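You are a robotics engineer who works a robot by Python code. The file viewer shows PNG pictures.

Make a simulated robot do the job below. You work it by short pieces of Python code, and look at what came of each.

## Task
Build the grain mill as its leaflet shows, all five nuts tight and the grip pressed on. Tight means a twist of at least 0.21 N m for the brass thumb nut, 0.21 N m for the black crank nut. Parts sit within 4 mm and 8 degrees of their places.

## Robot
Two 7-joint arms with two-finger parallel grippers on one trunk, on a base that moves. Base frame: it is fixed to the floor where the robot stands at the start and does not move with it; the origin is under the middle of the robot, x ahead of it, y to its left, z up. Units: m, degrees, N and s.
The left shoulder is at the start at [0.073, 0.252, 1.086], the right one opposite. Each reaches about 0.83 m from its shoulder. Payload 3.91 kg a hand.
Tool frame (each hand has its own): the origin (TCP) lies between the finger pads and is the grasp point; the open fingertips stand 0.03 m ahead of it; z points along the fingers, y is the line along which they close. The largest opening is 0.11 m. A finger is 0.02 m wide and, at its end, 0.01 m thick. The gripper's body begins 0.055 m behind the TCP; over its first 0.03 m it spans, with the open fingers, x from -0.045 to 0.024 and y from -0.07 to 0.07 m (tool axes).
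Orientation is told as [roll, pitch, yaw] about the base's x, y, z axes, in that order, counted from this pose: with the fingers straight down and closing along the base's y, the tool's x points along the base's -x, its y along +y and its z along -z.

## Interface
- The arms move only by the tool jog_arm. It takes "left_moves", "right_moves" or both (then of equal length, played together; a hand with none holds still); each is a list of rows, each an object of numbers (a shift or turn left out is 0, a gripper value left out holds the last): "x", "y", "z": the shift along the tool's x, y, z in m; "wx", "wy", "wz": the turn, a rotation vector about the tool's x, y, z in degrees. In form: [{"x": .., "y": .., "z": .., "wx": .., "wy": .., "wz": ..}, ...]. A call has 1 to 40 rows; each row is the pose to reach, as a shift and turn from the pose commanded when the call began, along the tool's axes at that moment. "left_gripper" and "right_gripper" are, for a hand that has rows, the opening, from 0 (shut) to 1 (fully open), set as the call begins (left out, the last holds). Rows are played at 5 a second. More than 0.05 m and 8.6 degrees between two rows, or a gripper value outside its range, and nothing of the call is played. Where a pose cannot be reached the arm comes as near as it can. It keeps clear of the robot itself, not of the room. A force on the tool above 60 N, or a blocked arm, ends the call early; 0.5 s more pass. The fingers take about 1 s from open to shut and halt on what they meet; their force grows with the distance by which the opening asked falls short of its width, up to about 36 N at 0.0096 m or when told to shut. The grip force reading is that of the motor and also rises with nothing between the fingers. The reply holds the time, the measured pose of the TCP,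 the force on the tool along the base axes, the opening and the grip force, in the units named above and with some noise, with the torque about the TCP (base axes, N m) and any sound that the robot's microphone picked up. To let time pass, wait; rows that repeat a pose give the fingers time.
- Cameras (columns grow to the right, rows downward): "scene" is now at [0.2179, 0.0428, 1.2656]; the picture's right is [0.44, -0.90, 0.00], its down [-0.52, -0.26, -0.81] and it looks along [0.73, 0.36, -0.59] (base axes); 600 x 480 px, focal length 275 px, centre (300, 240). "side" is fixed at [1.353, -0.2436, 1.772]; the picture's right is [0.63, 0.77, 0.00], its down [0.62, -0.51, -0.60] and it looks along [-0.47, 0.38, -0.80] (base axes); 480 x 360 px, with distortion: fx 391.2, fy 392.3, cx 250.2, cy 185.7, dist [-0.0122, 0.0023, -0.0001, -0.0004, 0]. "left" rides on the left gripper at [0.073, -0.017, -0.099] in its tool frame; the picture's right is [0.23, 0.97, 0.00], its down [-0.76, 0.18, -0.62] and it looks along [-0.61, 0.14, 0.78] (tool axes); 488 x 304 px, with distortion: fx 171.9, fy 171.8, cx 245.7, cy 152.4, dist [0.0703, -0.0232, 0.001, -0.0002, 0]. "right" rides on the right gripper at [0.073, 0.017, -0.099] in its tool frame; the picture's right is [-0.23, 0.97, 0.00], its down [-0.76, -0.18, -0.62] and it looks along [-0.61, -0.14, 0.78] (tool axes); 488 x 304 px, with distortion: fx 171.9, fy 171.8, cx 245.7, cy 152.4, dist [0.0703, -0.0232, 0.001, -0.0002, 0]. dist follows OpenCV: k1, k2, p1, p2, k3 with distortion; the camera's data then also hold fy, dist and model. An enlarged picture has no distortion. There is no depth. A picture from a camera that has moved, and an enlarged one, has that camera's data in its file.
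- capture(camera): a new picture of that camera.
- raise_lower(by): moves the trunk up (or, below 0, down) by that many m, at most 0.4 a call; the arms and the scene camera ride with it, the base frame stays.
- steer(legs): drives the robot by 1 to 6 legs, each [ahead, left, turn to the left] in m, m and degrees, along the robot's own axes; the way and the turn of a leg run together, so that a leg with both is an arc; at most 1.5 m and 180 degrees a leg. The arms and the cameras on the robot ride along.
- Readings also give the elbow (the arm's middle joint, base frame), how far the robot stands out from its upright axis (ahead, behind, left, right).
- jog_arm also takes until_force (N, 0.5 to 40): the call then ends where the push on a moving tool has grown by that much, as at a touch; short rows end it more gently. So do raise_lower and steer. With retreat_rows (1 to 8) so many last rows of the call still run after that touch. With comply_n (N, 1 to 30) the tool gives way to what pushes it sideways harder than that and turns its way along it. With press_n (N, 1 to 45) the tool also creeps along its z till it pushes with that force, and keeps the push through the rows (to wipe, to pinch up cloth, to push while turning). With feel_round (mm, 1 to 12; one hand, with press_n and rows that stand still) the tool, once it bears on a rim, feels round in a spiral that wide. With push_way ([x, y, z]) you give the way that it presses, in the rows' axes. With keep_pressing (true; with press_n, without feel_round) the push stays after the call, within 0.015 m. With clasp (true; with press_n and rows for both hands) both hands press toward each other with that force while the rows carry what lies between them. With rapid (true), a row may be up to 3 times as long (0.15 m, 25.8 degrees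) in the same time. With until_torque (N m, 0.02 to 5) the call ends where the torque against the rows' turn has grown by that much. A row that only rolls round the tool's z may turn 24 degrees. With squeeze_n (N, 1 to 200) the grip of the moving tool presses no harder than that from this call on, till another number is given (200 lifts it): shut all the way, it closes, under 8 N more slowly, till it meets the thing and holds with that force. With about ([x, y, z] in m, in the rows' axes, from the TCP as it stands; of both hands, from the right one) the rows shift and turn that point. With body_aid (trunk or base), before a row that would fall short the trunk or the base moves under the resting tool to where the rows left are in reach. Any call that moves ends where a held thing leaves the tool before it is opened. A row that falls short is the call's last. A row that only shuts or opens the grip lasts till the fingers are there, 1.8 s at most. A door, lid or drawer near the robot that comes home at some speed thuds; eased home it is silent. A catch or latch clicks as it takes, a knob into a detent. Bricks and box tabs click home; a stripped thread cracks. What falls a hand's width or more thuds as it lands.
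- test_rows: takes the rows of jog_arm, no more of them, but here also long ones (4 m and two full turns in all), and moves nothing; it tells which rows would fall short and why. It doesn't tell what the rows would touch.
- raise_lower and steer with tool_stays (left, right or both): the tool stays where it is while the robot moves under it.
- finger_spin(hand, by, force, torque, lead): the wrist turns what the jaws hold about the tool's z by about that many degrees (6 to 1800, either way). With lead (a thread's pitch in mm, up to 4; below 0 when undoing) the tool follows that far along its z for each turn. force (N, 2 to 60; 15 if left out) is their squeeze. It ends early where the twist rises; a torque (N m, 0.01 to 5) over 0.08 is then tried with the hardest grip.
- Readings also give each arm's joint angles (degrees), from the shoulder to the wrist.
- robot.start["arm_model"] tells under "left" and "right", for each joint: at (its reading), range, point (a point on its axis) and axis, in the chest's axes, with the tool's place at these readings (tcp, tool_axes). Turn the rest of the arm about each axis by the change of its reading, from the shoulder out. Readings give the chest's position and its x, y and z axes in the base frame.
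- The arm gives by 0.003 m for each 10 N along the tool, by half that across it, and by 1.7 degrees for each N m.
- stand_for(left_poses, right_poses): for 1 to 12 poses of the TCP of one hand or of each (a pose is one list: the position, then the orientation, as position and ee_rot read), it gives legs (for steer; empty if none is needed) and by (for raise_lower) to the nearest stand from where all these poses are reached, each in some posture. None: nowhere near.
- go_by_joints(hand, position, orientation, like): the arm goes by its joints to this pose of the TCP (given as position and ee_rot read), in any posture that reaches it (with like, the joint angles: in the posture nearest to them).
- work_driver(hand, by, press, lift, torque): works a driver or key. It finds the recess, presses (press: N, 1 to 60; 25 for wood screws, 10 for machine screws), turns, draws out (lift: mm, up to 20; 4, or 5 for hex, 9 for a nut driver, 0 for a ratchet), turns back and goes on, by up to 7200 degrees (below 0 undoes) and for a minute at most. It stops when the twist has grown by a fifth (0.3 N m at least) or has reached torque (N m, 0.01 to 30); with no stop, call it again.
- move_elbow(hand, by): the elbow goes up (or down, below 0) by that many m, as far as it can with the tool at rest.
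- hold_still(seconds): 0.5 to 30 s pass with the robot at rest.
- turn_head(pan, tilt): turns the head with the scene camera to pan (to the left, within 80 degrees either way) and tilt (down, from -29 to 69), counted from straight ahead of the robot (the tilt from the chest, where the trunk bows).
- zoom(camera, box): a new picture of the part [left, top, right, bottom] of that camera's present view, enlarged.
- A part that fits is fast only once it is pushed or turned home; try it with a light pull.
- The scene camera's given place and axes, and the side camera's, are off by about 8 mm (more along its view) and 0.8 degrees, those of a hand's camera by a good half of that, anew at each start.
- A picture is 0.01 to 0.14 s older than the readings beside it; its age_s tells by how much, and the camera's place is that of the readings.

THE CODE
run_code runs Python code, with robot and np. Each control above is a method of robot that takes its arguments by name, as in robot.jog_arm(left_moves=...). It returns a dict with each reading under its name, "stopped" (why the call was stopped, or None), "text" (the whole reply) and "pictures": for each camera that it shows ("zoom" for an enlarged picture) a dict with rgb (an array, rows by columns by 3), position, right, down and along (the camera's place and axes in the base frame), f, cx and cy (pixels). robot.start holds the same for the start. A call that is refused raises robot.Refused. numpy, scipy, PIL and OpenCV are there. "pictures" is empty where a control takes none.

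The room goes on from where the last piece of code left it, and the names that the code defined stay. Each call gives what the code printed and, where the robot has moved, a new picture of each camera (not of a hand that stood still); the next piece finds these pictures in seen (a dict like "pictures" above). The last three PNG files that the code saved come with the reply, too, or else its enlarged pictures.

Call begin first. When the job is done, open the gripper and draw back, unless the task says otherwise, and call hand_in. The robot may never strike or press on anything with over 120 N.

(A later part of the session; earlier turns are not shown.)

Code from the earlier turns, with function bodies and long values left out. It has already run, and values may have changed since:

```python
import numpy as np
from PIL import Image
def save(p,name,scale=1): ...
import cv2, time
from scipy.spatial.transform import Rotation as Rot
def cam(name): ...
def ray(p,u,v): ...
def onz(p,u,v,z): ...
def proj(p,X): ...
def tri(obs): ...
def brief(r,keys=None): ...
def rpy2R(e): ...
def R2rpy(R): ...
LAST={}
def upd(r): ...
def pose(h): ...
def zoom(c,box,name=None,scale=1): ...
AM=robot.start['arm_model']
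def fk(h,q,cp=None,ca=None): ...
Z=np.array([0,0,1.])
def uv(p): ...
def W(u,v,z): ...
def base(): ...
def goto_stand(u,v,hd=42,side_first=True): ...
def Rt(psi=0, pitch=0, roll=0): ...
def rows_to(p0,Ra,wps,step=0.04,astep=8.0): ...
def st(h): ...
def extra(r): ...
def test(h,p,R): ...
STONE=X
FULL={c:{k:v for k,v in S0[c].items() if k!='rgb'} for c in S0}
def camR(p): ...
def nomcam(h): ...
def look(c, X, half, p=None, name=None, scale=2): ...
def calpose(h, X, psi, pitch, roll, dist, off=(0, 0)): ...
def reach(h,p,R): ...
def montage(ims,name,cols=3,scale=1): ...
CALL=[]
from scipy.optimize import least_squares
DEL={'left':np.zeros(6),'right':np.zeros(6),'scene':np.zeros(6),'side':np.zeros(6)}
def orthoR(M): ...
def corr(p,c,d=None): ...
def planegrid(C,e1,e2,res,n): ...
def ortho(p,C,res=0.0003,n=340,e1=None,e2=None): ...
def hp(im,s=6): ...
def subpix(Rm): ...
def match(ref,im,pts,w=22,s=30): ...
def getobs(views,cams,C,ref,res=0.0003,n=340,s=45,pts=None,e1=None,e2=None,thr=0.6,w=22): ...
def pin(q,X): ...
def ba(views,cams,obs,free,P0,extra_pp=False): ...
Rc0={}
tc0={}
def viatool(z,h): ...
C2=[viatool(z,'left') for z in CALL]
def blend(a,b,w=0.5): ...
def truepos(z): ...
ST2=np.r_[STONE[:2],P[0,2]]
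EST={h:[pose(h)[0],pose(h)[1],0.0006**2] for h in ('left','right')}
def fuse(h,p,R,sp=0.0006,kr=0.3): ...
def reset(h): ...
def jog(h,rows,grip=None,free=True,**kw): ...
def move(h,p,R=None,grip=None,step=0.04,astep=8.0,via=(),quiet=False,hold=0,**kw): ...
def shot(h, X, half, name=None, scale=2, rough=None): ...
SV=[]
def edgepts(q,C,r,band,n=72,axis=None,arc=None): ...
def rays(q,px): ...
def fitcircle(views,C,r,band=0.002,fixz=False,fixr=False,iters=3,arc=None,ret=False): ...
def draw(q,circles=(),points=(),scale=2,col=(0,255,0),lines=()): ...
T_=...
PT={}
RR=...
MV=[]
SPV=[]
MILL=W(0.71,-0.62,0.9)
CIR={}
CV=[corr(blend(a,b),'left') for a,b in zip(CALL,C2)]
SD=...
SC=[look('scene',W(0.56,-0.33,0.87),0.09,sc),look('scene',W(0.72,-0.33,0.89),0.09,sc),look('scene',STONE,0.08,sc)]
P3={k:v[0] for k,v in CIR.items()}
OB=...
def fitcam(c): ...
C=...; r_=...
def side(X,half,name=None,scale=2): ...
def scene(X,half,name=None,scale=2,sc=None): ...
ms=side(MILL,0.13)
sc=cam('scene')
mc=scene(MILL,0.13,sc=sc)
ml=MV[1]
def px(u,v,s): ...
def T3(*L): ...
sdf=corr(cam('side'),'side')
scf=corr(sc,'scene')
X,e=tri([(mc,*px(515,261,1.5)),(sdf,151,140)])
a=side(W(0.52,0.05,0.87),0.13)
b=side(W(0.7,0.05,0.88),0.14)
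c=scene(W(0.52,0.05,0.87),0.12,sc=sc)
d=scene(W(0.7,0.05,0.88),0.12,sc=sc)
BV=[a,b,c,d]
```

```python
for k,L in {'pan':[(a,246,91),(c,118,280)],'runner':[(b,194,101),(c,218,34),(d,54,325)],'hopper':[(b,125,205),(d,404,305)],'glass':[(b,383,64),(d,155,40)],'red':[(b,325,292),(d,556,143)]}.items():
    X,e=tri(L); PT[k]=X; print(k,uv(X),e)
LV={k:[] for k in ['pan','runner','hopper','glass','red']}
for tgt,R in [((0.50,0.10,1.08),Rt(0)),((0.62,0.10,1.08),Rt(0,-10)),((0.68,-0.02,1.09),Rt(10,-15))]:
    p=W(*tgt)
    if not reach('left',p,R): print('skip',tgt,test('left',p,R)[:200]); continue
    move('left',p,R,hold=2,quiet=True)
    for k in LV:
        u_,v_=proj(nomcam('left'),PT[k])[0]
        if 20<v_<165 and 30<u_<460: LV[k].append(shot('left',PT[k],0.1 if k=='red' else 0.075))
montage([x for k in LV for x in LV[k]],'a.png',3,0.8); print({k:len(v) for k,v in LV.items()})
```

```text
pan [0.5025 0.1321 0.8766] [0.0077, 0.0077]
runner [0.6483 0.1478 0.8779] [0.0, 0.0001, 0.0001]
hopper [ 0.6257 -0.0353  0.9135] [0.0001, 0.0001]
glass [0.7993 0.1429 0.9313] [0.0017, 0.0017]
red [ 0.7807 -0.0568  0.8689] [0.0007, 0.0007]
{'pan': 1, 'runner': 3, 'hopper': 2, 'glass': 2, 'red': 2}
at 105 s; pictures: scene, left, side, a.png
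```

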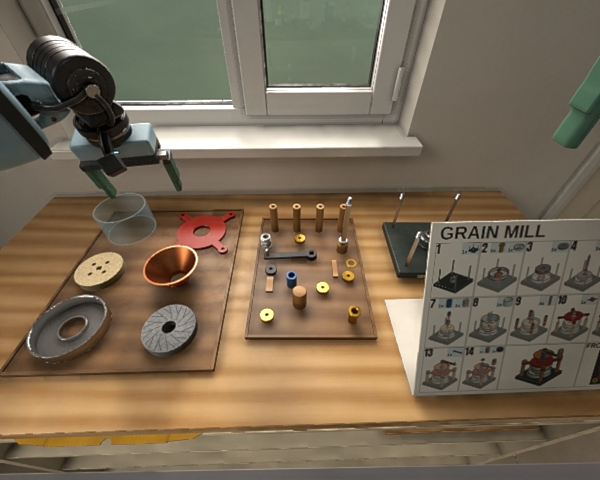

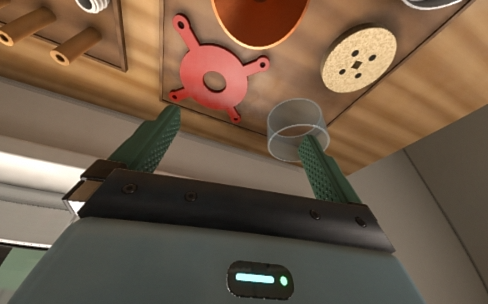

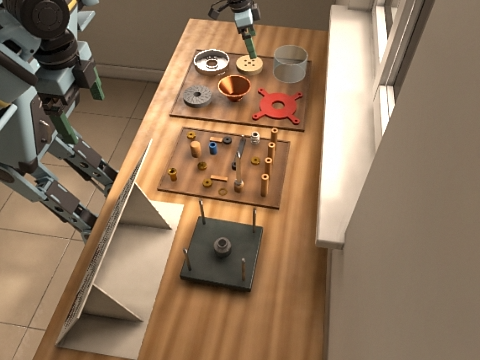

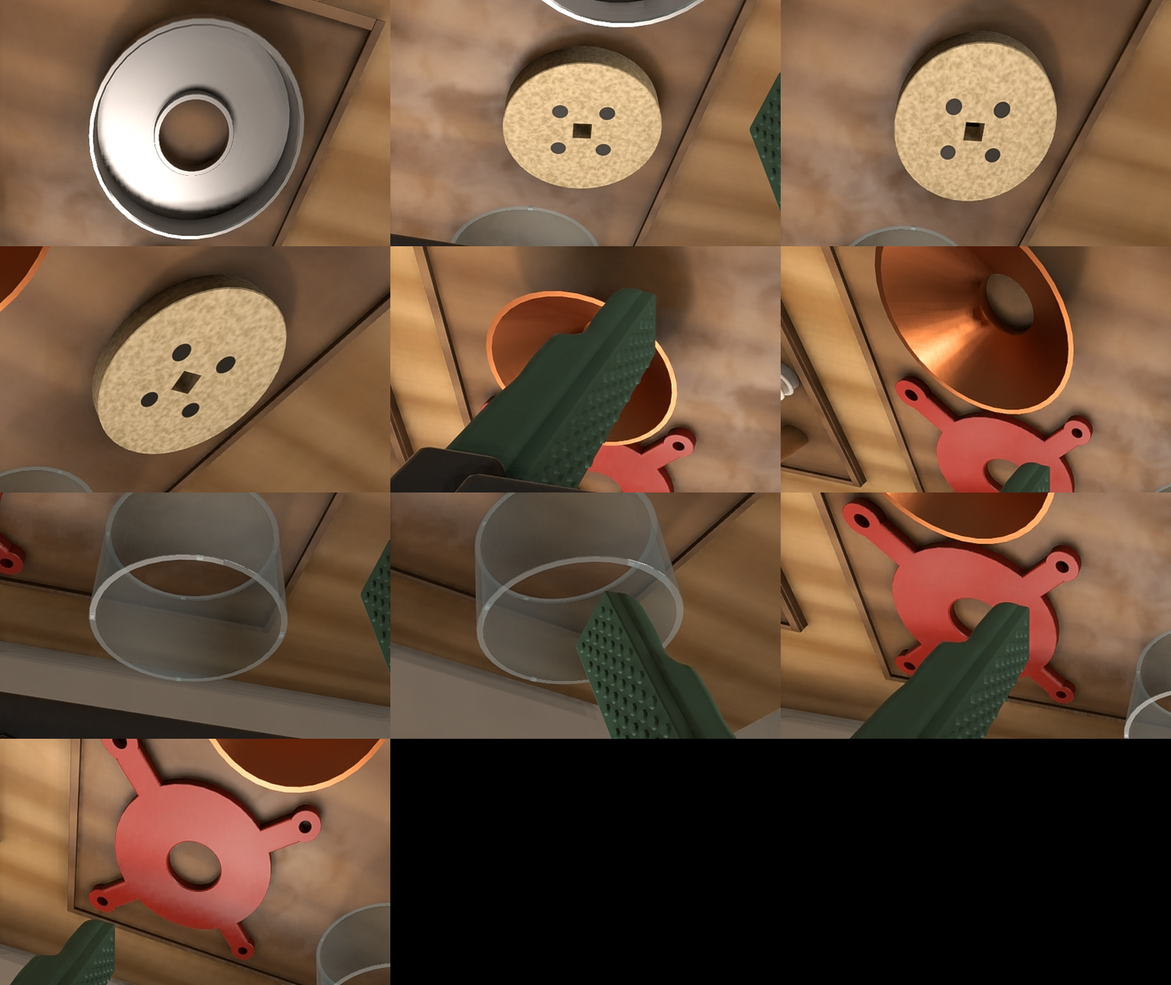

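```python
for k,vs,C0,r0,bd in [('pan',LV['pan']+[a,c],W(0.498,0.128,0.882),0.065,0.005),('panh',LV['pan']+[a,c],W(0.498,0.128,0.868),0.022,0.004),('runner',LV['runner']+[b],PT['runner'],0.05,0.002),('hopper',LV['hopper'][1:]+[a,b,d],PT['hopper'],0.054,0.004),('glass',LV['glass'][:1]+[b,d],PT['glass'],0.06,0.004),('red',LV['red'][1:]+[b,d],PT['red'],0.021,0.003),('redo',LV['red'][1:]+[b,d],PT['red'],0.061,0.004)]:
    C,r_,e=fitcircle(vs,C0,r0,band=bd,iters=4); CIR[k]=(C,r_); print(k,uv(C),round(r_*2000,1),round(e,2))
montage([draw(q,[CIR[k] for k in ['pan','panh','runner','hopper','glass','red','redo']],scale=1) for q in (a,b,LV['pan'][0],LV['red'][1])],'a.png',2)
LO=np.array(AM['left']['range'])[:,0];HI=np.array(AM['left']['range'])[:,1]
def chest(u,v,hd,zc=1.195):
    bow=np.radians(np.interp(zc,[1.097,1.197,1.26],[30.7,21,15])); ax=np.interp(zc,[1.097,1.197,1.26],[0.055,0.028,0.012])
    Rz=Rot.from_euler('z',hd,degrees=True).as_matrix(); C=Rz@Rot.from_euler('y',bow).as_matrix()
    return W(u,v,zc)+Rz@[ax,0,0],C.T
def fkfast(h,q,cp,ca):
    m=AM[h]; R=np.eye(3); t=np.zeros(3); pts=np.zeros((7,3)); axs=np.zeros((7,3))
    for i in range(7):
        p=APT[h][i];a=AAX[h][i]; pts[i]=R@p+t; axs[i]=R@a
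        th=np.radians(q[i]-m['at'][i]); K=AK[h][i]; Ri=np.eye(3)+np.sin(th)*K+(1-np.cos(th))*(K@K)
        t=R@(p-Ri@p)+t; R=R@Ri
    C=np.array(ca).T
    return C@(R@np.array(m['tcp'])+t)+cp, C@R@ATA[h], pts@C.T+cp, axs@C.T
APT={h:np.array(AM[h]['point']) for h in AM}; AAX={h:np.array(AM[h]['axis'])/np.linalg.norm(AM[h]['axis'],axis=1)[:,None] for h in AM}
AK={h:[np.array([[0,-a[2],a[1]],[a[2],0,-a[0]],[-a[1],a[0],0]]) for a in AAX[h]] for h in AM}; ATA={h:orthoR(np.array(AM[h]['tool_axes']).T) for h in AM}
def ik(h,p,R,cp,ca,q0,n=60):
    q=np.array(q0,float)
    for it in range(n):
        t,T,pts,axs=fkfast(h,q,cp,ca); e=np.r_[p-t,0.3*cv2.Rodrigues(R@T.T)[0].ravel()]
        if np.linalg.norm(e)<3e-4: return q,pts
        J=np.vstack([np.cross(axs,t-pts).T,0.3*axs.T])
        dq=np.degrees(J.T@np.linalg.solve(J@J.T+1e-4*np.eye(6),e))
        act=((q<=LO+2.01)&(dq<0))|((q>=HI-2.01)&(dq>0))
        if act.any(): J=J*(~act); dq=np.degrees(J.T@np.linalg.solve(J@J.T+1e-4*np.eye(6),e))
        q=np.clip(q+dq*min(1,25/np.abs(dq).max()),LO+2,HI-2)
    return None,None
LEAF=np.array([W(0.372+(0.521-0.372)*s,-0.503-0.42*t,0.852+0.261*s) for s in np.linspace(0,1,14) for t in np.linspace(0,1,22)])
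def segd(A,B,P):
    t=np.clip((P-A)@(B-A)/((B-A)@(B-A)),0,1); return np.linalg.norm(P-A-t[:,None]*(B-A),axis=1).min()
def leafclear(pts): return min(segd(pts[1],pts[3],LEAF),segd(pts[3],pts[5],LEAF))
rng=np.random.default_rng(0)
def sols(h,p,R,cp,ca,n=14):
    out=[]
    for i in range(n):
        q0=np.array([rng.uniform(40,165),rng.uniform(0,110),rng.uniform(-140,20),rng.uniform(20,100),rng.uniform(-120,60),rng.uniform(20,110),rng.uniform(-150,150)])
        q,pts=ik(h,p,R,cp,ca,q0)
        if q is not None: out.append((leafclear(pts),np.round(q),uv(pts[3])))
    return sorted(out,key=lambda x:-x[0])
t0=time.time()
for h,stand in [('left',(0.04,-0.62,-10)),('left',(0.04,-0.55,-20)),('left',(0.04,-0.7,0)),('right',(0.04,-0.40,95)),('right',(0.04,-0.35,85))]:
    cp,ca=chest(*stand); print(h,stand,uv(fkfast(h,AM[h]['at'],cp,ca)[2][1]))
    for tg in [(0.705,-0.636,0.92),(0.771,-0.707,1.01),(0.705,-0.636,1.11),(0.785,-0.25,0.93)]:
        S=sols(h,W(*tg),Rt(0),cp,ca,8)
        print('  ',tg,len(S),*( [round(S[0][0],3),S[0][1],S[0][2],round(S[-1][0],3)] if S else []))
print(time.time()-t0)
```

```text
pan [0.4965 0.131  0.878 ] 128.4 1.1
panh [0.502  0.1338 0.8617] 45.3 0.69
runner [0.6478 0.1479 0.8777] 100.2 0.24
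hopper [ 0.6252 -0.0357  0.9143] 105.1 0.15
glass [0.7996 0.1389 0.9354] 119.8 0.44
red [ 0.7804 -0.0559  0.8674] 43.9 0.28
redo [ 0.7806 -0.0557  0.8681] 127.6 0.24
left (0.04, -0.62, -10) [ 0.2676 -0.502   1.1878]
   (0.705, -0.636, 0.92) 7 0.126 [ 146.   76. -145.   98.  -85.   68. -111.] [ 0.5763 -0.3787  1.2221] 0.097
   (0.771, -0.707, 1.01) 5 0.179 [-25. 136.   8.  75. 138. -60.  47.] [ 0.5675 -0.5178  1.3344] 0.021
   (0.705, -0.636, 1.11) 6 0.18 [129. -12.  91.  97.  72.  90. 148.] [ 0.43   -0.7759  1.2893] 0.091
   (0.785, -0.25, 0.93) 4 0.197 [ 23. 110. -66.  62. -30.  54. 170.] [ 0.527  -0.3116  1.2779] 0.091
left (0.04, -0.55, -20) [ 0.2847 -0.4734  1.1878]
   (0.705, -0.636, 0.92) 5 0.158 [ -8. 117.  -8. 100. 112. -49.  69.] [ 0.5943 -0.4214  1.3022] 0.092
   (0.771, -0.707, 1.01) 6 0.156 [-21. 123.  14.  77. 123. -67.  58.] [ 0.5972 -0.4752  1.3061] 0.005
   (0.705, -0.636, 1.11) 5 0.145 [ 167.   85. -131.   98.  -83.  105. -106.] [ 0.5967 -0.3583  1.2198] 0.091
   (0.785, -0.25, 0.93) 6 0.216 [ -61.   59.   77.   72.  -92.   83. -166.] [ 0.4823 -0.2053  1.1605] 0.107
left (0.04, -0.7, 0) [ 0.2437 -0.5443  1.1878]
   (0.705, -0.636, 0.92) 8 0.114 [ 143.   68. -145.   95.  -80.   64. -119.] [ 0.5438 -0.4065  1.2388] 0.071
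   (0.771, -0.707, 1.01) 7 0.194 [-29. 145.   7.  72. 148. -58.  36.] [ 0.5405 -0.5574  1.3406] 0.021
   (0.705, -0.636, 1.11) 6 0.239 [  0. 135.   1.  93. 134. -68.  45.] [ 0.4841 -0.4435  1.3969] 0.108
   (0.785, -0.25, 0.93) 1 0.13 [  37.   67.   32.   42. -142.  101.  165.] [ 0.4947 -0.3493  1.0848] 0.13
right (0.04, -0.4, 95) [ 0.2697 -0.514   1.1878]
   (0.705, -0.636, 0.92) 7 0.132 [124.  26. 110. 100.  82.  63. 112.] [ 0.5749 -0.3901  1.2436] 0.001
   (0.771, -0.707, 1.01) 7 0.208 [ 14. 127. -63.  77. -17.  52. 170.] [ 0.5161 -0.653   1.3655] 0.043
   (0.705, -0.636, 1.11) 4 0.239 [ 44. 136. -55.  98. 132. -67.  21.] [ 0.4254 -0.7184  1.4014] 0.103
   (0.785, -0.25, 0.93) 5 0.14 [-45. 141.  18.  61. 141. -57.  46.] [ 0.5843 -0.4333  1.2663] 0.024
right (0.04, -0.35, 85) [ 0.2464 -0.5021  1.1878]
   (0.705, -0.636, 0.92) 7 0.145 [-12. 133. -43.  93.  -8.  32. 170.] [ 0.5196 -0.5989  1.354 ] 0.04
   (0.771, -0.707, 1.01) 8 0.195 [ -2. 126. -44.  68. -18.  57. 169.] [ 0.5044 -0.6464  1.3435] 0.071
   (0.705, -0.636, 1.11) 5 0.178 [  60.  112.  -39.   91.  -73.   91. -150.] [ 0.4256 -0.7664  1.2863] 0.096
   (0.785, -0.25, 0.93) 4 0.106 [ 121.   39. -130.   54.  -62.   69. -130.] [ 0.5759 -0.4553  1.217 ] 0.029
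3.5098915100097656
at 105 s; pictures: a.png
```

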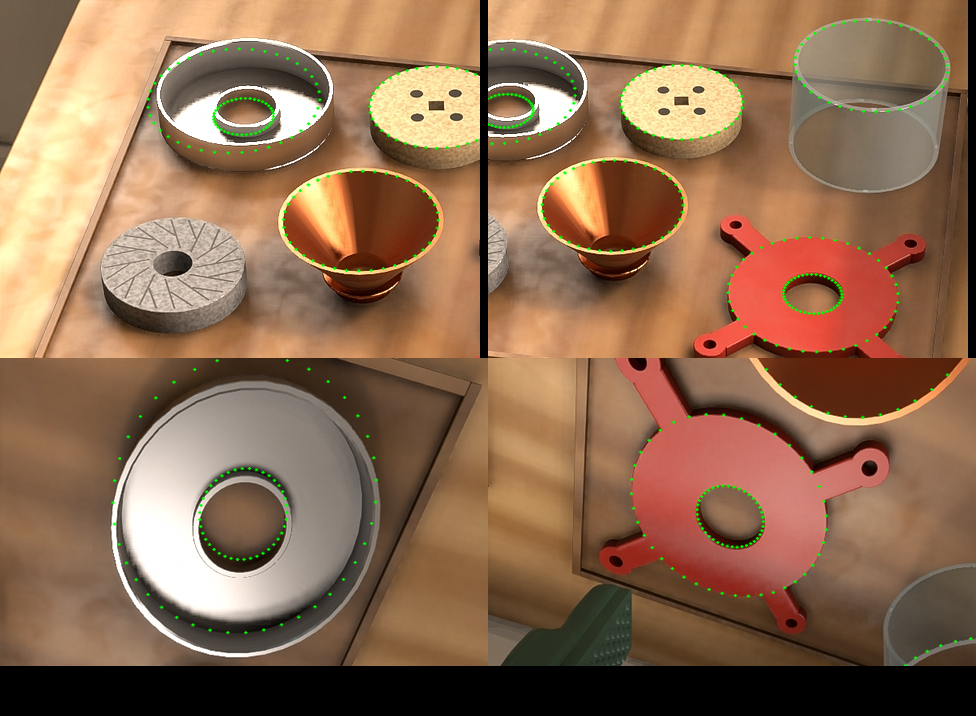

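```python
move('left',W(0.50,0.0,1.10),Rt(0),hold=1,quiet=True)
def tshot(h,c,half):
    # enlarged picture round tool point c, with the camera given in tool axes (no pose noise)
    p,R=pose(h); z=look(h,p+R@np.array(c),half); M=Rc0[h]
    q=dict(z); q.update(position=tc0[h],right=M[:,0],down=M[:,1],along=M[:,2]); return corr(q,h)
def toworld(q,h):
    p,R=EST[h][:2]; w=dict(q); w.update(position=p+R@q['position'],right=R@q['right'],down=R@q['down'],along=R@q['along']); return w
ims=[]
for g in (0.0,0.27,0.6):
    r=jog('left',[{'x':0}]*2,grip=g); w=r['left_gripper_width']; q=tshot('left',[0,0,0.005],0.045)
    L=[]
    for s in (-1,1):
        y=s*w/2
        L+=[([0.01,y,0.03],[-0.01,y,0.03]),([0.01,y,0.03],[0.01,y,-0.02]),([-0.01,y,0.03],[-0.01,y,-0.02]),([0.01,y,0.03],[0.01,y+s*0.01,0.03])]
    ims.append(draw(q,lines=L,scale=2)); print(w,r['left_gripper_force'])
montage(ims[:2],'a.png',1); montage(ims[2:],'b.png',1)
```

```text
0.0001 27.8
0.0302 0.0
0.0662 0.1
at 110 s; pictures: scene, left, side, a.png, b.png
```

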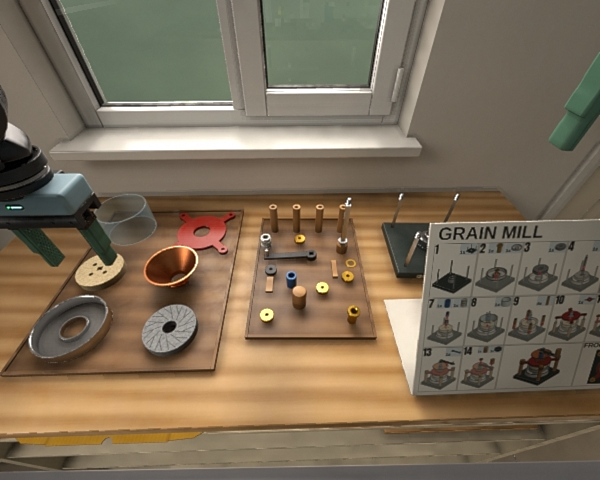

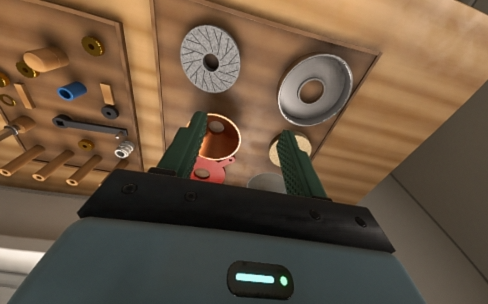

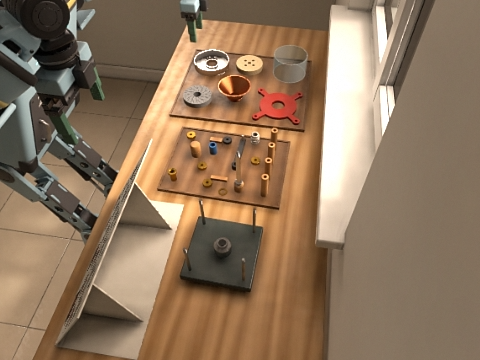

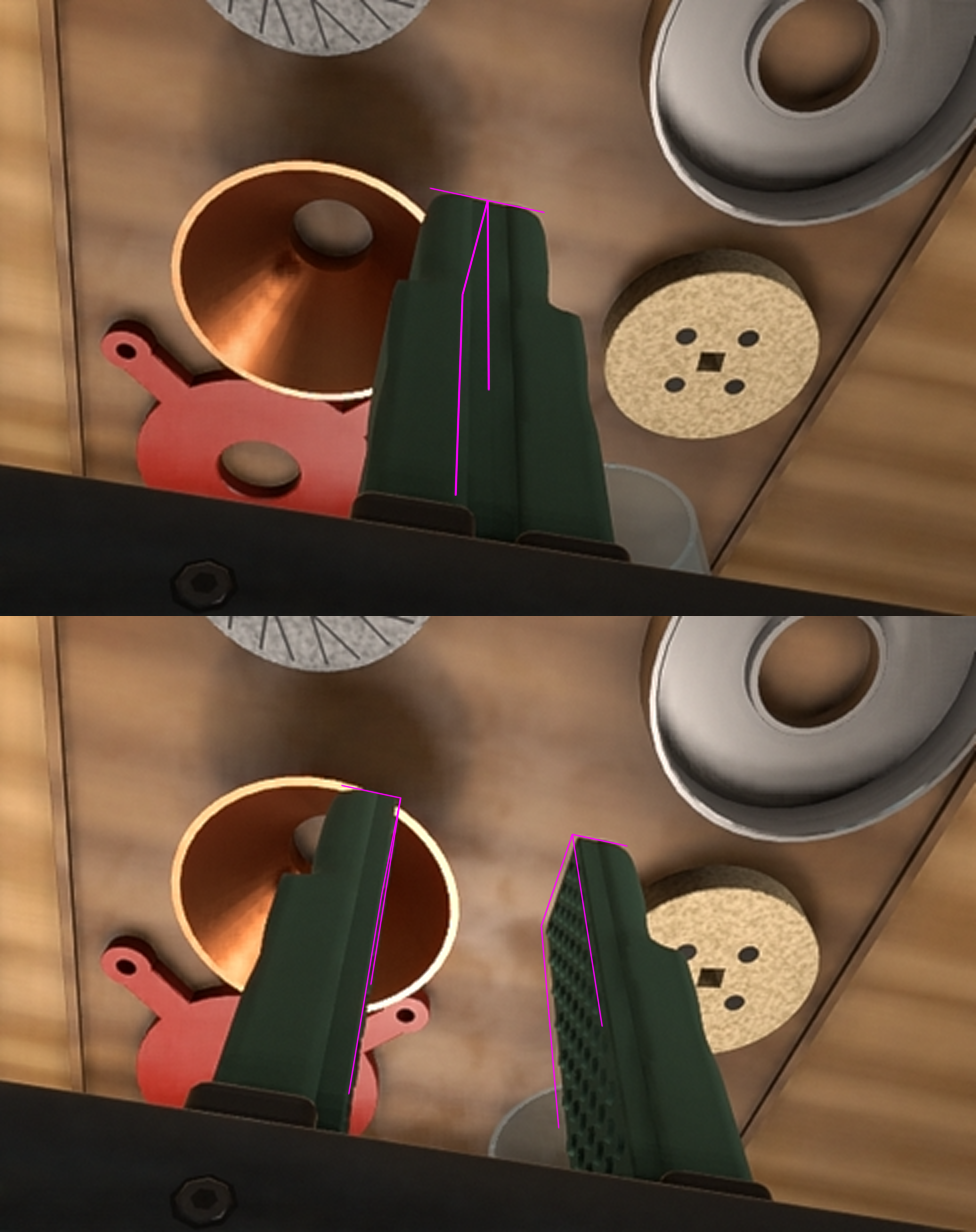

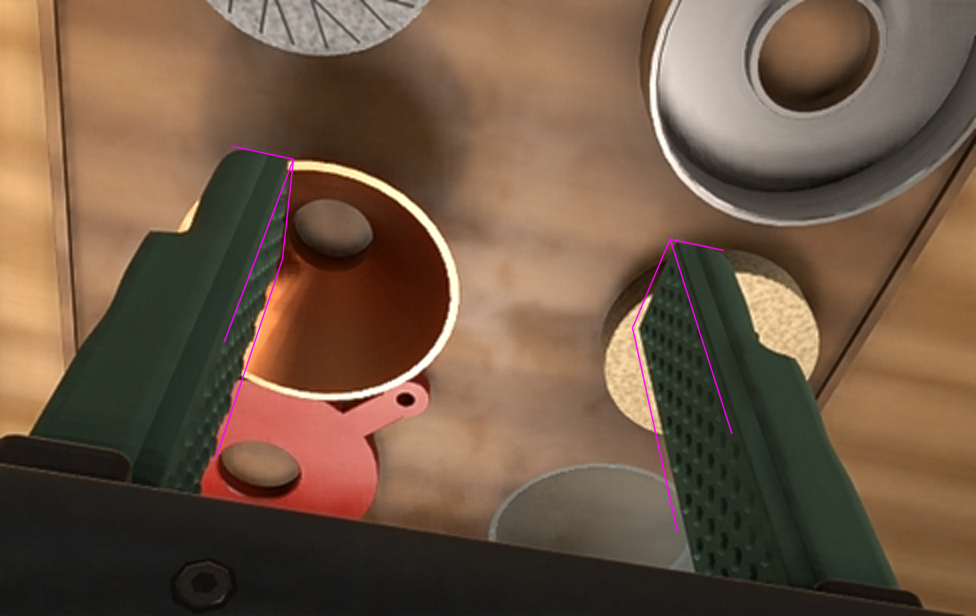

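```python
move('left',W(0.48,-0.05,1.25),Rt(20),grip=0.4,quiet=True)
r=upd(robot.steer(legs=[[-0.12,0,0],[0,0,-51.5]])); print(r['stopped'],base())
def goto_stand(u,v,hd=-10):
    x,y,h=LAST['robot x, y, heading']
    d=W(u,v,0)[:2]-np.array([x,y]); c,s=np.cos(np.radians(h)),np.sin(np.radians(h))
    legs=[[c*d[0]+s*d[1],-s*d[0]+c*d[1],0]]
    if abs(hd-h)>2.5: legs.append([0,0,hd-h])
    r=upd(robot.steer(legs=[[float(x) for x in L] for L in legs]))
    r2=upd(robot.hold_still(seconds=1.0)); reset('left'); reset('right')
    print('steer',r['stopped'],base()); extra(r)
    return r
goto_stand(-0.04,-0.62); 
goto_stand(0.04,-0.62); st('left'); st('right')
robot.turn_head(pan=55,tilt=40)
```

```text
None (array([-0.0477, -0.3003]), -9.8)
steer None (array([-0.0462, -0.6225]), -9.8)
steer None (array([ 0.045 , -0.6131]), -10.2)
left uvz [ 0.4971 -0.7801  1.2506] rpy [ -0.1  -0.2 -31.4] F [ 0.6  1.2 -0.2] M [-0.01  0.01  0.  ] w 0.0439 gf 0.0
right uvz [ 0.051  -1.113   1.2915] rpy [  0.    0.  -51.7] F [ 0.9 -0.5 -1.1] M [0.05 0.05 0.01] w 0.1099 gf 0.1
at 122 s; pictures: scene, right, left, side
```

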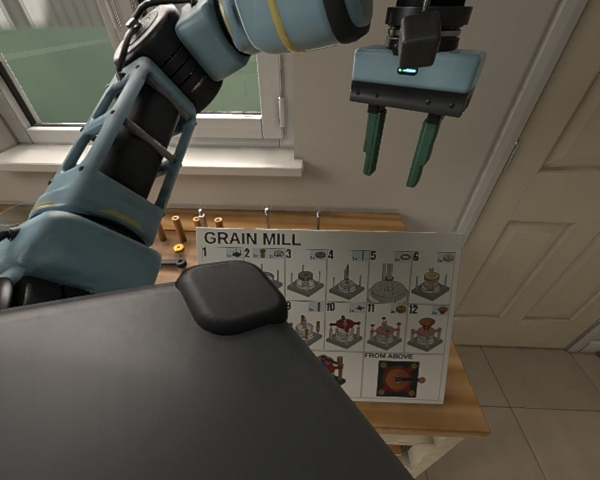

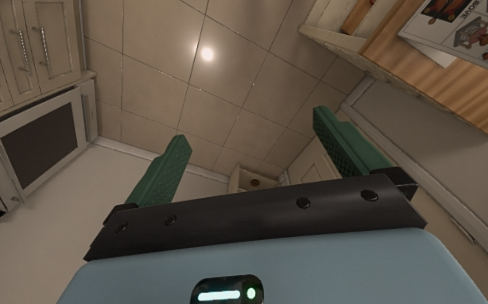

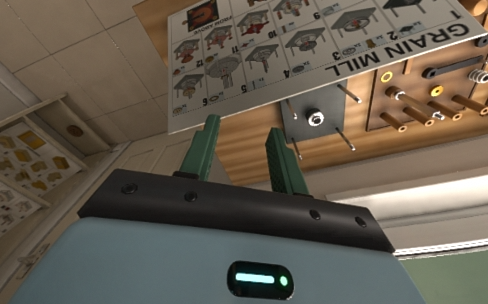

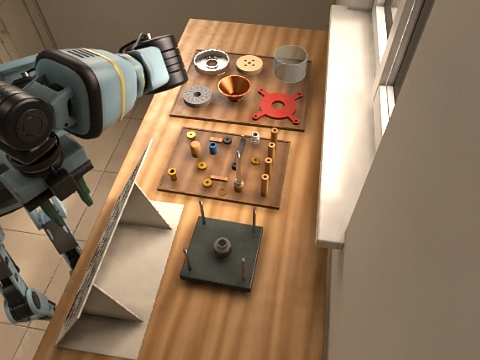

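```python
def clr(h='left'):
    q=LAST[h+'_joint angles']; t,T,pts,_=fkfast(h,q,np.array(LAST['chest position']),LAST['chest axes'])
    print('  q',np.round(q),'elbow',np.round(uv(pts[3]),3),'upper',round(segd(pts[1],pts[3],LEAF),3),'fore',round(segd(pts[3],pts[5],LEAF),3),'chest z',LAST['chest position'][2])
HUB=W(0.7053,-0.6363,0.914)
L='left'
move(L,W(0.70,-0.64,1.25),Rt(0)); clr()
move(L,W(0.715,-0.636,1.10),Rt(0),hold=2); clr()
HV=[shot(L,HUB,0.03)]; PV=[shot(L,HUB+Z*0.03,0.13)]
save(HV[0],'a.png',2); save(PV[0],'b.png',2)
```

```text
left uvz [ 0.6989 -0.6405  1.2491] rpy [ 0.3  0.2 -0. ] F [-0.5 -0.4 -0.4] M [-0.01  0.01 -0.04] w 0.0439 gf 0.1
  >> left joints allow a turn about the tool's z of: [60.0, -280.0]
  q [ 162.   68. -114.   84.  -74.  115. -112.] elbow [ 0.57  -0.397  1.301] upper 0.173 fore 0.221 chest z 1.1972
left uvz [ 0.7159 -0.6365  1.0995] rpy [ 0.2  0.1 -0. ] F [0.  0.  0.1] M [ 0.01  0.01 -0.01] w 0.0439 gf 0.1
  >> left joints allow a turn about the tool's z of: [60.0, -280.0]
  q [ 148.   78. -116.   95.  -82.   99. -112.] elbow [ 0.575 -0.367  1.237] upper 0.15 fore 0.178 chest z 1.1972
at 126 s; pictures: scene, left, side, a.png, b.png
```

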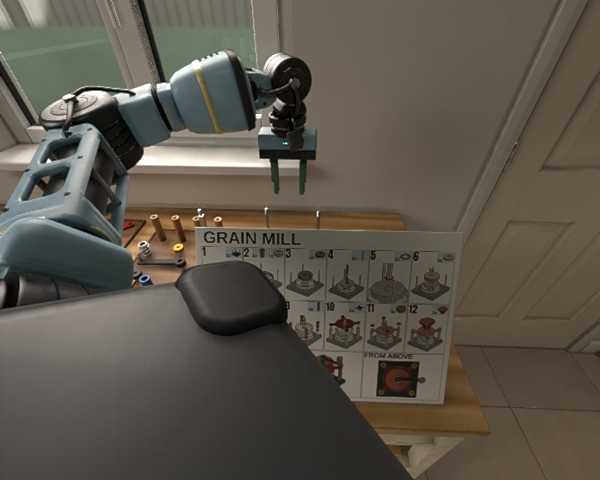

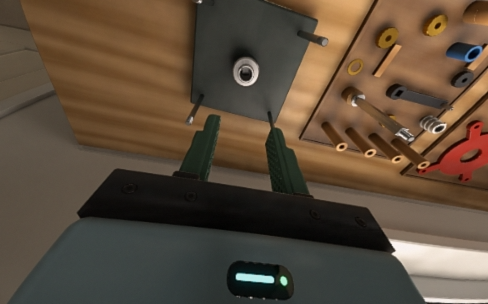

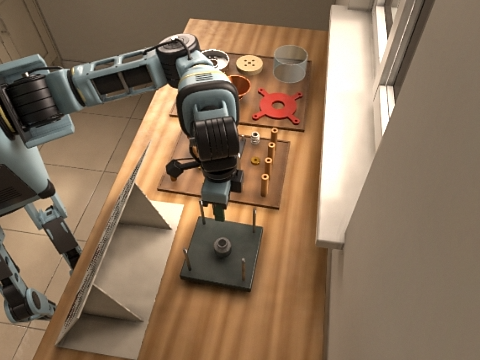

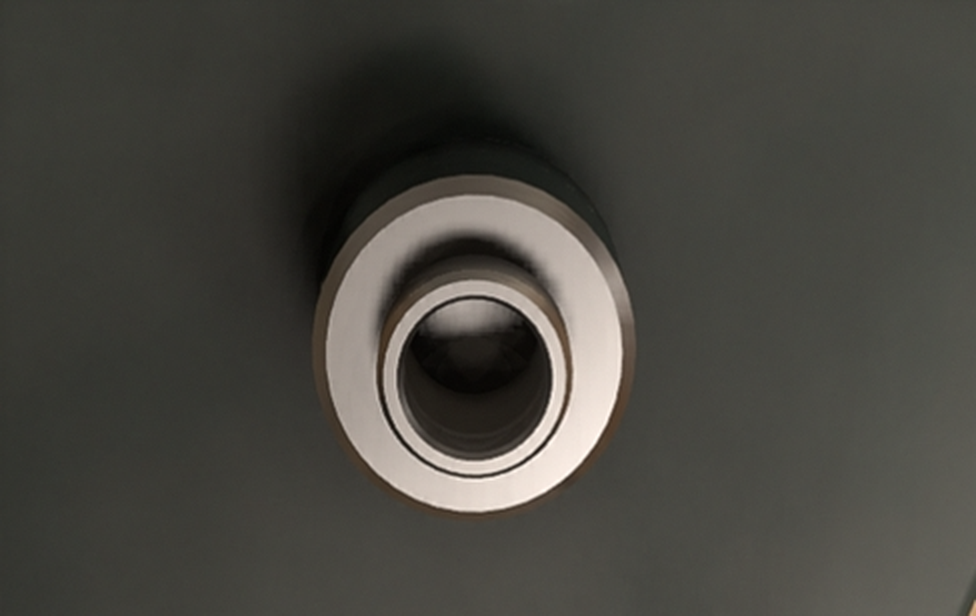

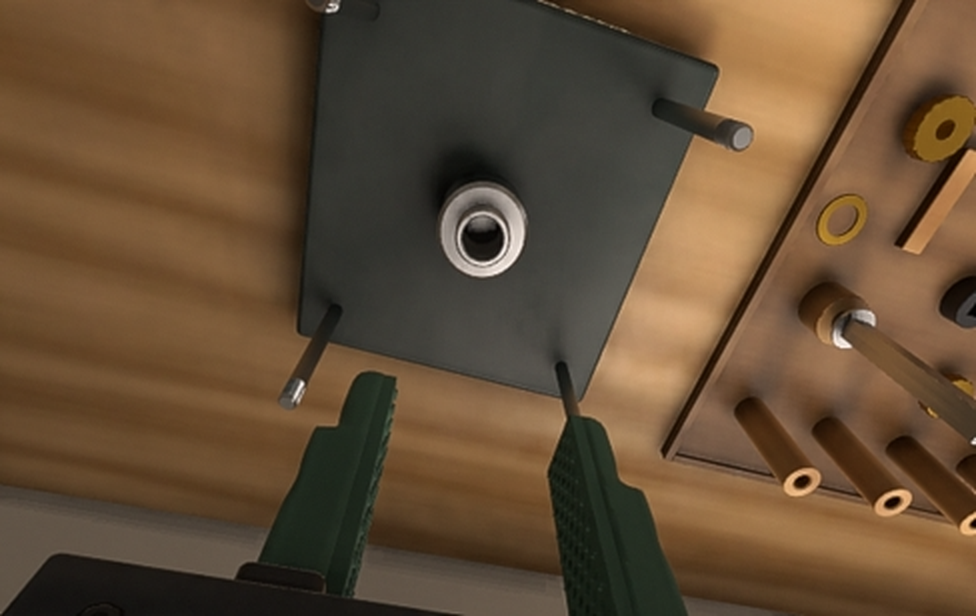

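```python
POST={k:PT[k].copy() for k in('FL','FR','BL','BR')}; PZ={k:[] for k in POST}
def visible(X,h='left',top=12):
    u_,v_=proj(corr(nomcam(h),h),X)[0]; return top<v_<160+(u_-80)*0.12 and 20<u_<468
def grabposts():
    for k in POST:
        if visible(POST[k]): PZ[k].append(shot(L,POST[k],0.015))
for psi,zz in [(0,1.06),(90,1.06),(180,1.06),(-50,1.06)]:
    if psi==-50: move(L,HUB*[1,1,0]+Z*1.06,Rt(60),quiet=True)
    move(L,HUB*[1,1,0]+Z*zz,Rt(psi),hold=2,quiet=True); HV.append(shot(L,HUB,0.03)); grabposts()
clr()
for r0,z0 in [(0.0092,0.914),(0.0115,0.914),(0.019,0.904)]:
    C,r_,e=fitcircle(HV,HUB*[1,1,0]+Z*z0,r0,band=0.001); print(uv(C),round(r_*2000,2),e)
    print([np.round(uv(fitcircle([q],C,r_,band=0.001,fixz=True)[0]-C)[:2]*1000,2) for q in HV])
ims=[]
for k in POST:
    C,r_,e=fitcircle(PZ[k],POST[k],0.003,band=0.0012); print(k,len(PZ[k]),uv(C),round(r_*2000,2),e)
    ims+=[draw(q,[(C,r_)],scale=1)[54:254,144:344] for q in PZ[k]]
montage(ims,'a.png',5)
```

```text
q [ 123.   81.  -98.   99.  -87.   95. -160.] elbow [ 0.573 -0.359  1.219] upper 0.15 fore 0.159 chest z 1.2098
[ 0.7057 -0.6358  0.9146] 19.61 0.17459921392076488
[array([ 0.64, -0.04]), array([0.21, 0.45]), array([0.38, 0.27]), array([-0.13, -0.42]), array([-0.03,  0.17])]
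[ 0.7052 -0.6364  0.9163] 22.22 0.17726205498662384
[array([ 0.23, -0.01]), array([0.01, 0.1 ]), array([-0.08,  0.07]), array([ 0.04, -0.19]), array([ 0.14, -0.25])]
[ 0.7062 -0.6359  0.9056] 40.01 0.13427548970051592
[array([ 0.56, -0.08]), array([0.05, 0.51]), array([0.03, 0.01]), array([ 0.01, -0.23]), array([-0.19,  0.07])]
FL 3 [ 0.6394 -0.5654  0.9834] 6.56 0.266278940454942
FR 3 [ 0.6355 -0.7017  0.985 ] 6.03 0.1081170575020511
BL 3 [ 0.7768 -0.5697  0.9844] 6.15 0.05216136302558508
BR 3 [ 0.7722 -0.7064  0.9849] 6.02 0.1562909517226086
at 140 s; pictures: scene, left, side, a.png
```

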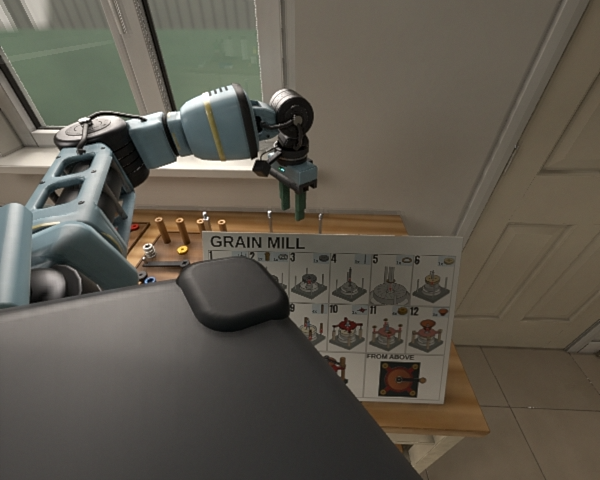

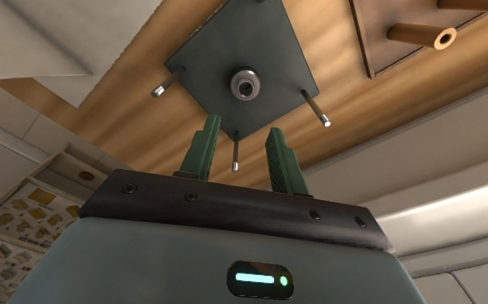

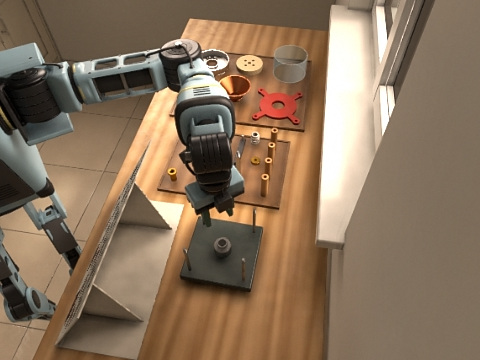

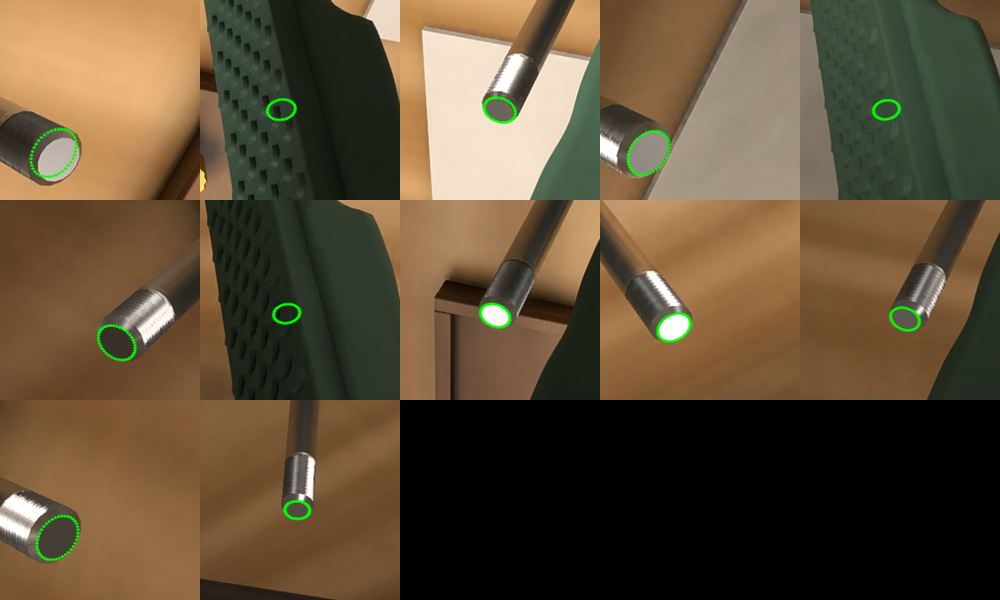

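```python
HUB=W(0.7060,-0.6359,0.915)
ROT=-2.0
for k,(a_,b_) in {'FL':(-1,1),'FR':(-1,-1),'BL':(1,1),'BR':(1,-1)}.items():
    c_,s_=np.cos(np.radians(ROT)),np.sin(np.radians(ROT)); POST[k]=HUB*[1,1,0]+W(0.0684*(c_*a_-s_*b_),0.0684*(s_*a_+c_*b_),0.985); print(k,uv(POST[k]))
def testpath(wps,h='left'):
    p0,Ra,_=EST[h]; rows=rows_to(p0,Ra,wps,step=0.08,astep=20)
    return robot.test_rows(**{h+'_moves':rows})['text']
for k,zt in [('bush',0.92),('nutA',0.89),('nutB',0.89),('nutD',0.89),('blue',0.91),('sp4',0.955),('spring',0.91)]:
    X=CIR[k][0]*[1,1,0]
    for psi in (-45,0,60):
        print(k,psi,testpath([(W(0.68,-0.45,1.12),Rt(0)),(X+Z*1.1,Rt(psi)),(X+Z*zt,Rt(psi))])[:170])
```

```text
FL [ 0.64   -0.5652  0.985 ]
FR [ 0.6353 -0.7019  0.985 ]
BL [ 0.7767 -0.5699  0.985 ]
BR [ 0.772  -0.7066  0.985 ]
bush -45 left hand would fall short: row 8 (row 8: joint 4 at its end (1 is at the shoulder); short by 0.04 m and 0.0 degrees; another posture of the arm reaches the last pose; wi
bush 0 left hand would fall short: row 8 (row 8: joint 4 at its end (1 is at the shoulder); short by 0.04 m and 0.0 degrees; another posture of the arm reaches the last pose; wi
bush 60 left hand would fall short: row 9 (row 9: joint 4 at its end (1 is at the shoulder); short by 0.05 m and 0.0 degrees; another posture of the arm reaches the last pose; wi
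nutA -45 left hand would fall short: row 6, 7, 8, 9, 10 (row 6: joint 6, 7 at its end (1 is at the shoulder); short by 0.022 m and 4.0 degrees; another posture of the arm reaches 
nutA 0 left hand would fall short: row 7, 8, 9, 10 (row 7: joint 2, 6 at its end (1 is at the shoulder); short by 0.016 m and 0.0 degrees; another posture of the arm reaches the
nutA 60 left hand would fall short: row 7, 8, 9, 10 (row 7: joint 2, 6 at its end (1 is at the shoulder); short by 0.016 m and 3.0 degrees; another posture of the arm reaches the
nutB -45 left hand would fall short: row 6, 7, 8, 9 (row 6: joint 6, 7 at its end (1 is at the shoulder); short by 0.011 m and 4.0 degrees; another posture of the arm reaches the 
nutB 0 every row is in reach
nutB 60 every row is in reach
nutD -45 left hand would fall short: row 5, 6, 7, 8, 9 (row 5: joint 7 at its end (1 is at the shoulder); short by 0.006 m and 2.0 degrees; another posture of the arm reaches the 
nutD 0 every row is in reach
nutD 60 every row is in reach
blue -45 left hand would fall short: row 6, 7, 8, 9 (row 6: joint 7 at its end (1 is at the shoulder); short by 0.049 m and 13.0 degrees; another posture of the arm reaches the la
blue 0 every row is in reach
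blue 60 every row is in reach
sp4 -45 left hand would fall short: row 6, 7, 8 (row 6: joint 7 at its end (1 is at the shoulder); short by 0.029 m and 12.0 degrees; another posture of the arm reaches the last 
sp4 0 every row is in reach
sp4 60 every row is in reach
spring -45 left hand would fall short: row 5, 6, 7, 8, 9 (row 5: joint 7 at its end (1 is at the shoulder); short by 0.03 m and 6.0 degrees; another posture of the arm reaches the l
spring 0 every row is in reach
spring 60 every row is in reach
at 140 s; pictures: scene, side
```

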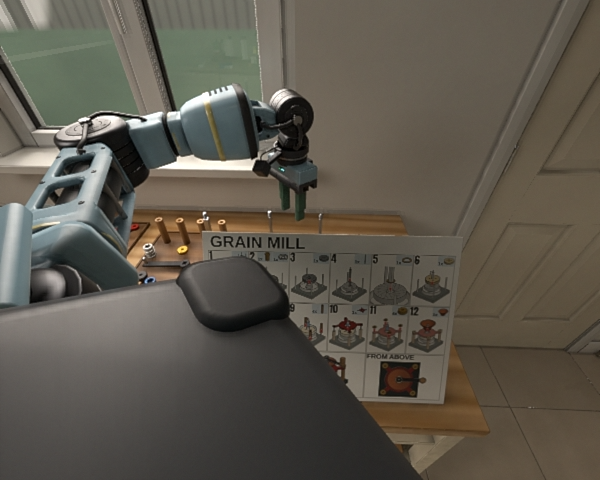

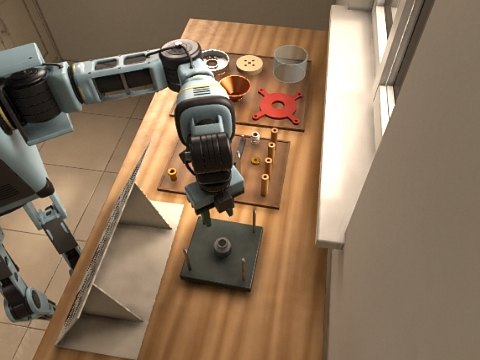

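```python
def flat(X,z): return np.array([X[0],X[1],z])
def up(z,h='left',**kw): return move(h,flat(EST[h][0],z),quiet=True,**kw)
move(L,flat(HUB,1.19),Rt(0),via=[(flat(HUB,1.12),Rt(-50))],quiet=True)
goto_stand(-0.10,-0.42)
B=CIR['bush'][0]
print(testpath([(flat(B,1.15),Rt(0)),(flat(B,0.915),Rt(0))]))
move(L,flat(B,1.15),Rt(0)); clr()
move(L,flat(B,0.99),Rt(0),hold=2); clr()
q=shot(L,B,0.03)
C,r_,e=fitcircle([q,SV[1][0],SV[2][0]],B,0.0125,band=0.0015); print(uv(C),r_*2000,e)
C2_,r_,e=fitcircle([q],C,0.0125,band=0.0015,fixz=True); print(uv(C2_),r_*2000,e)
Image.fromarray(draw(q,[(C2_,r_)])).save('a.png')
```

```text
steer None (array([-0.1068, -0.4283]), -9.5)
every row is in reach
left uvz [ 0.5108 -0.4207  1.1521] rpy [-0.   0.1 -0. ] F [-0.3  0.8  0.4] M [0.03 0.01 0.  ] w 0.0439 gf 0.1
  >> left joints allow a turn about the tool's z of: [60.0, -270.0]
  q [ 132.   83.  -91.  107.  -81.  110. -103.] elbow [ 0.416 -0.148  1.231] upper 0.38 fore 0.243 chest z 1.2116
left uvz [ 0.5113 -0.4208  0.9881] rpy [-0.   0.2 -0. ] F [-0.2  0.4 -0.1] M [0.   0.   0.01] w 0.0439 gf 0.0
  >> left joints allow a turn about the tool's z of: [60.0, -270.0]
  q [ 113.   88.  -99.  112.  -91.   86. -104.] elbow [ 0.407 -0.13   1.204] upper 0.389 fore 0.106 chest z 1.2116
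[ 0.511  -0.4208  0.8958] 25.15975083947468 0.22644712376888693
[ 0.5117 -0.4209  0.8958] 26.11226909755858 0.31831510582108413
at 147 s; pictures: scene, right, left, side, a.png
```

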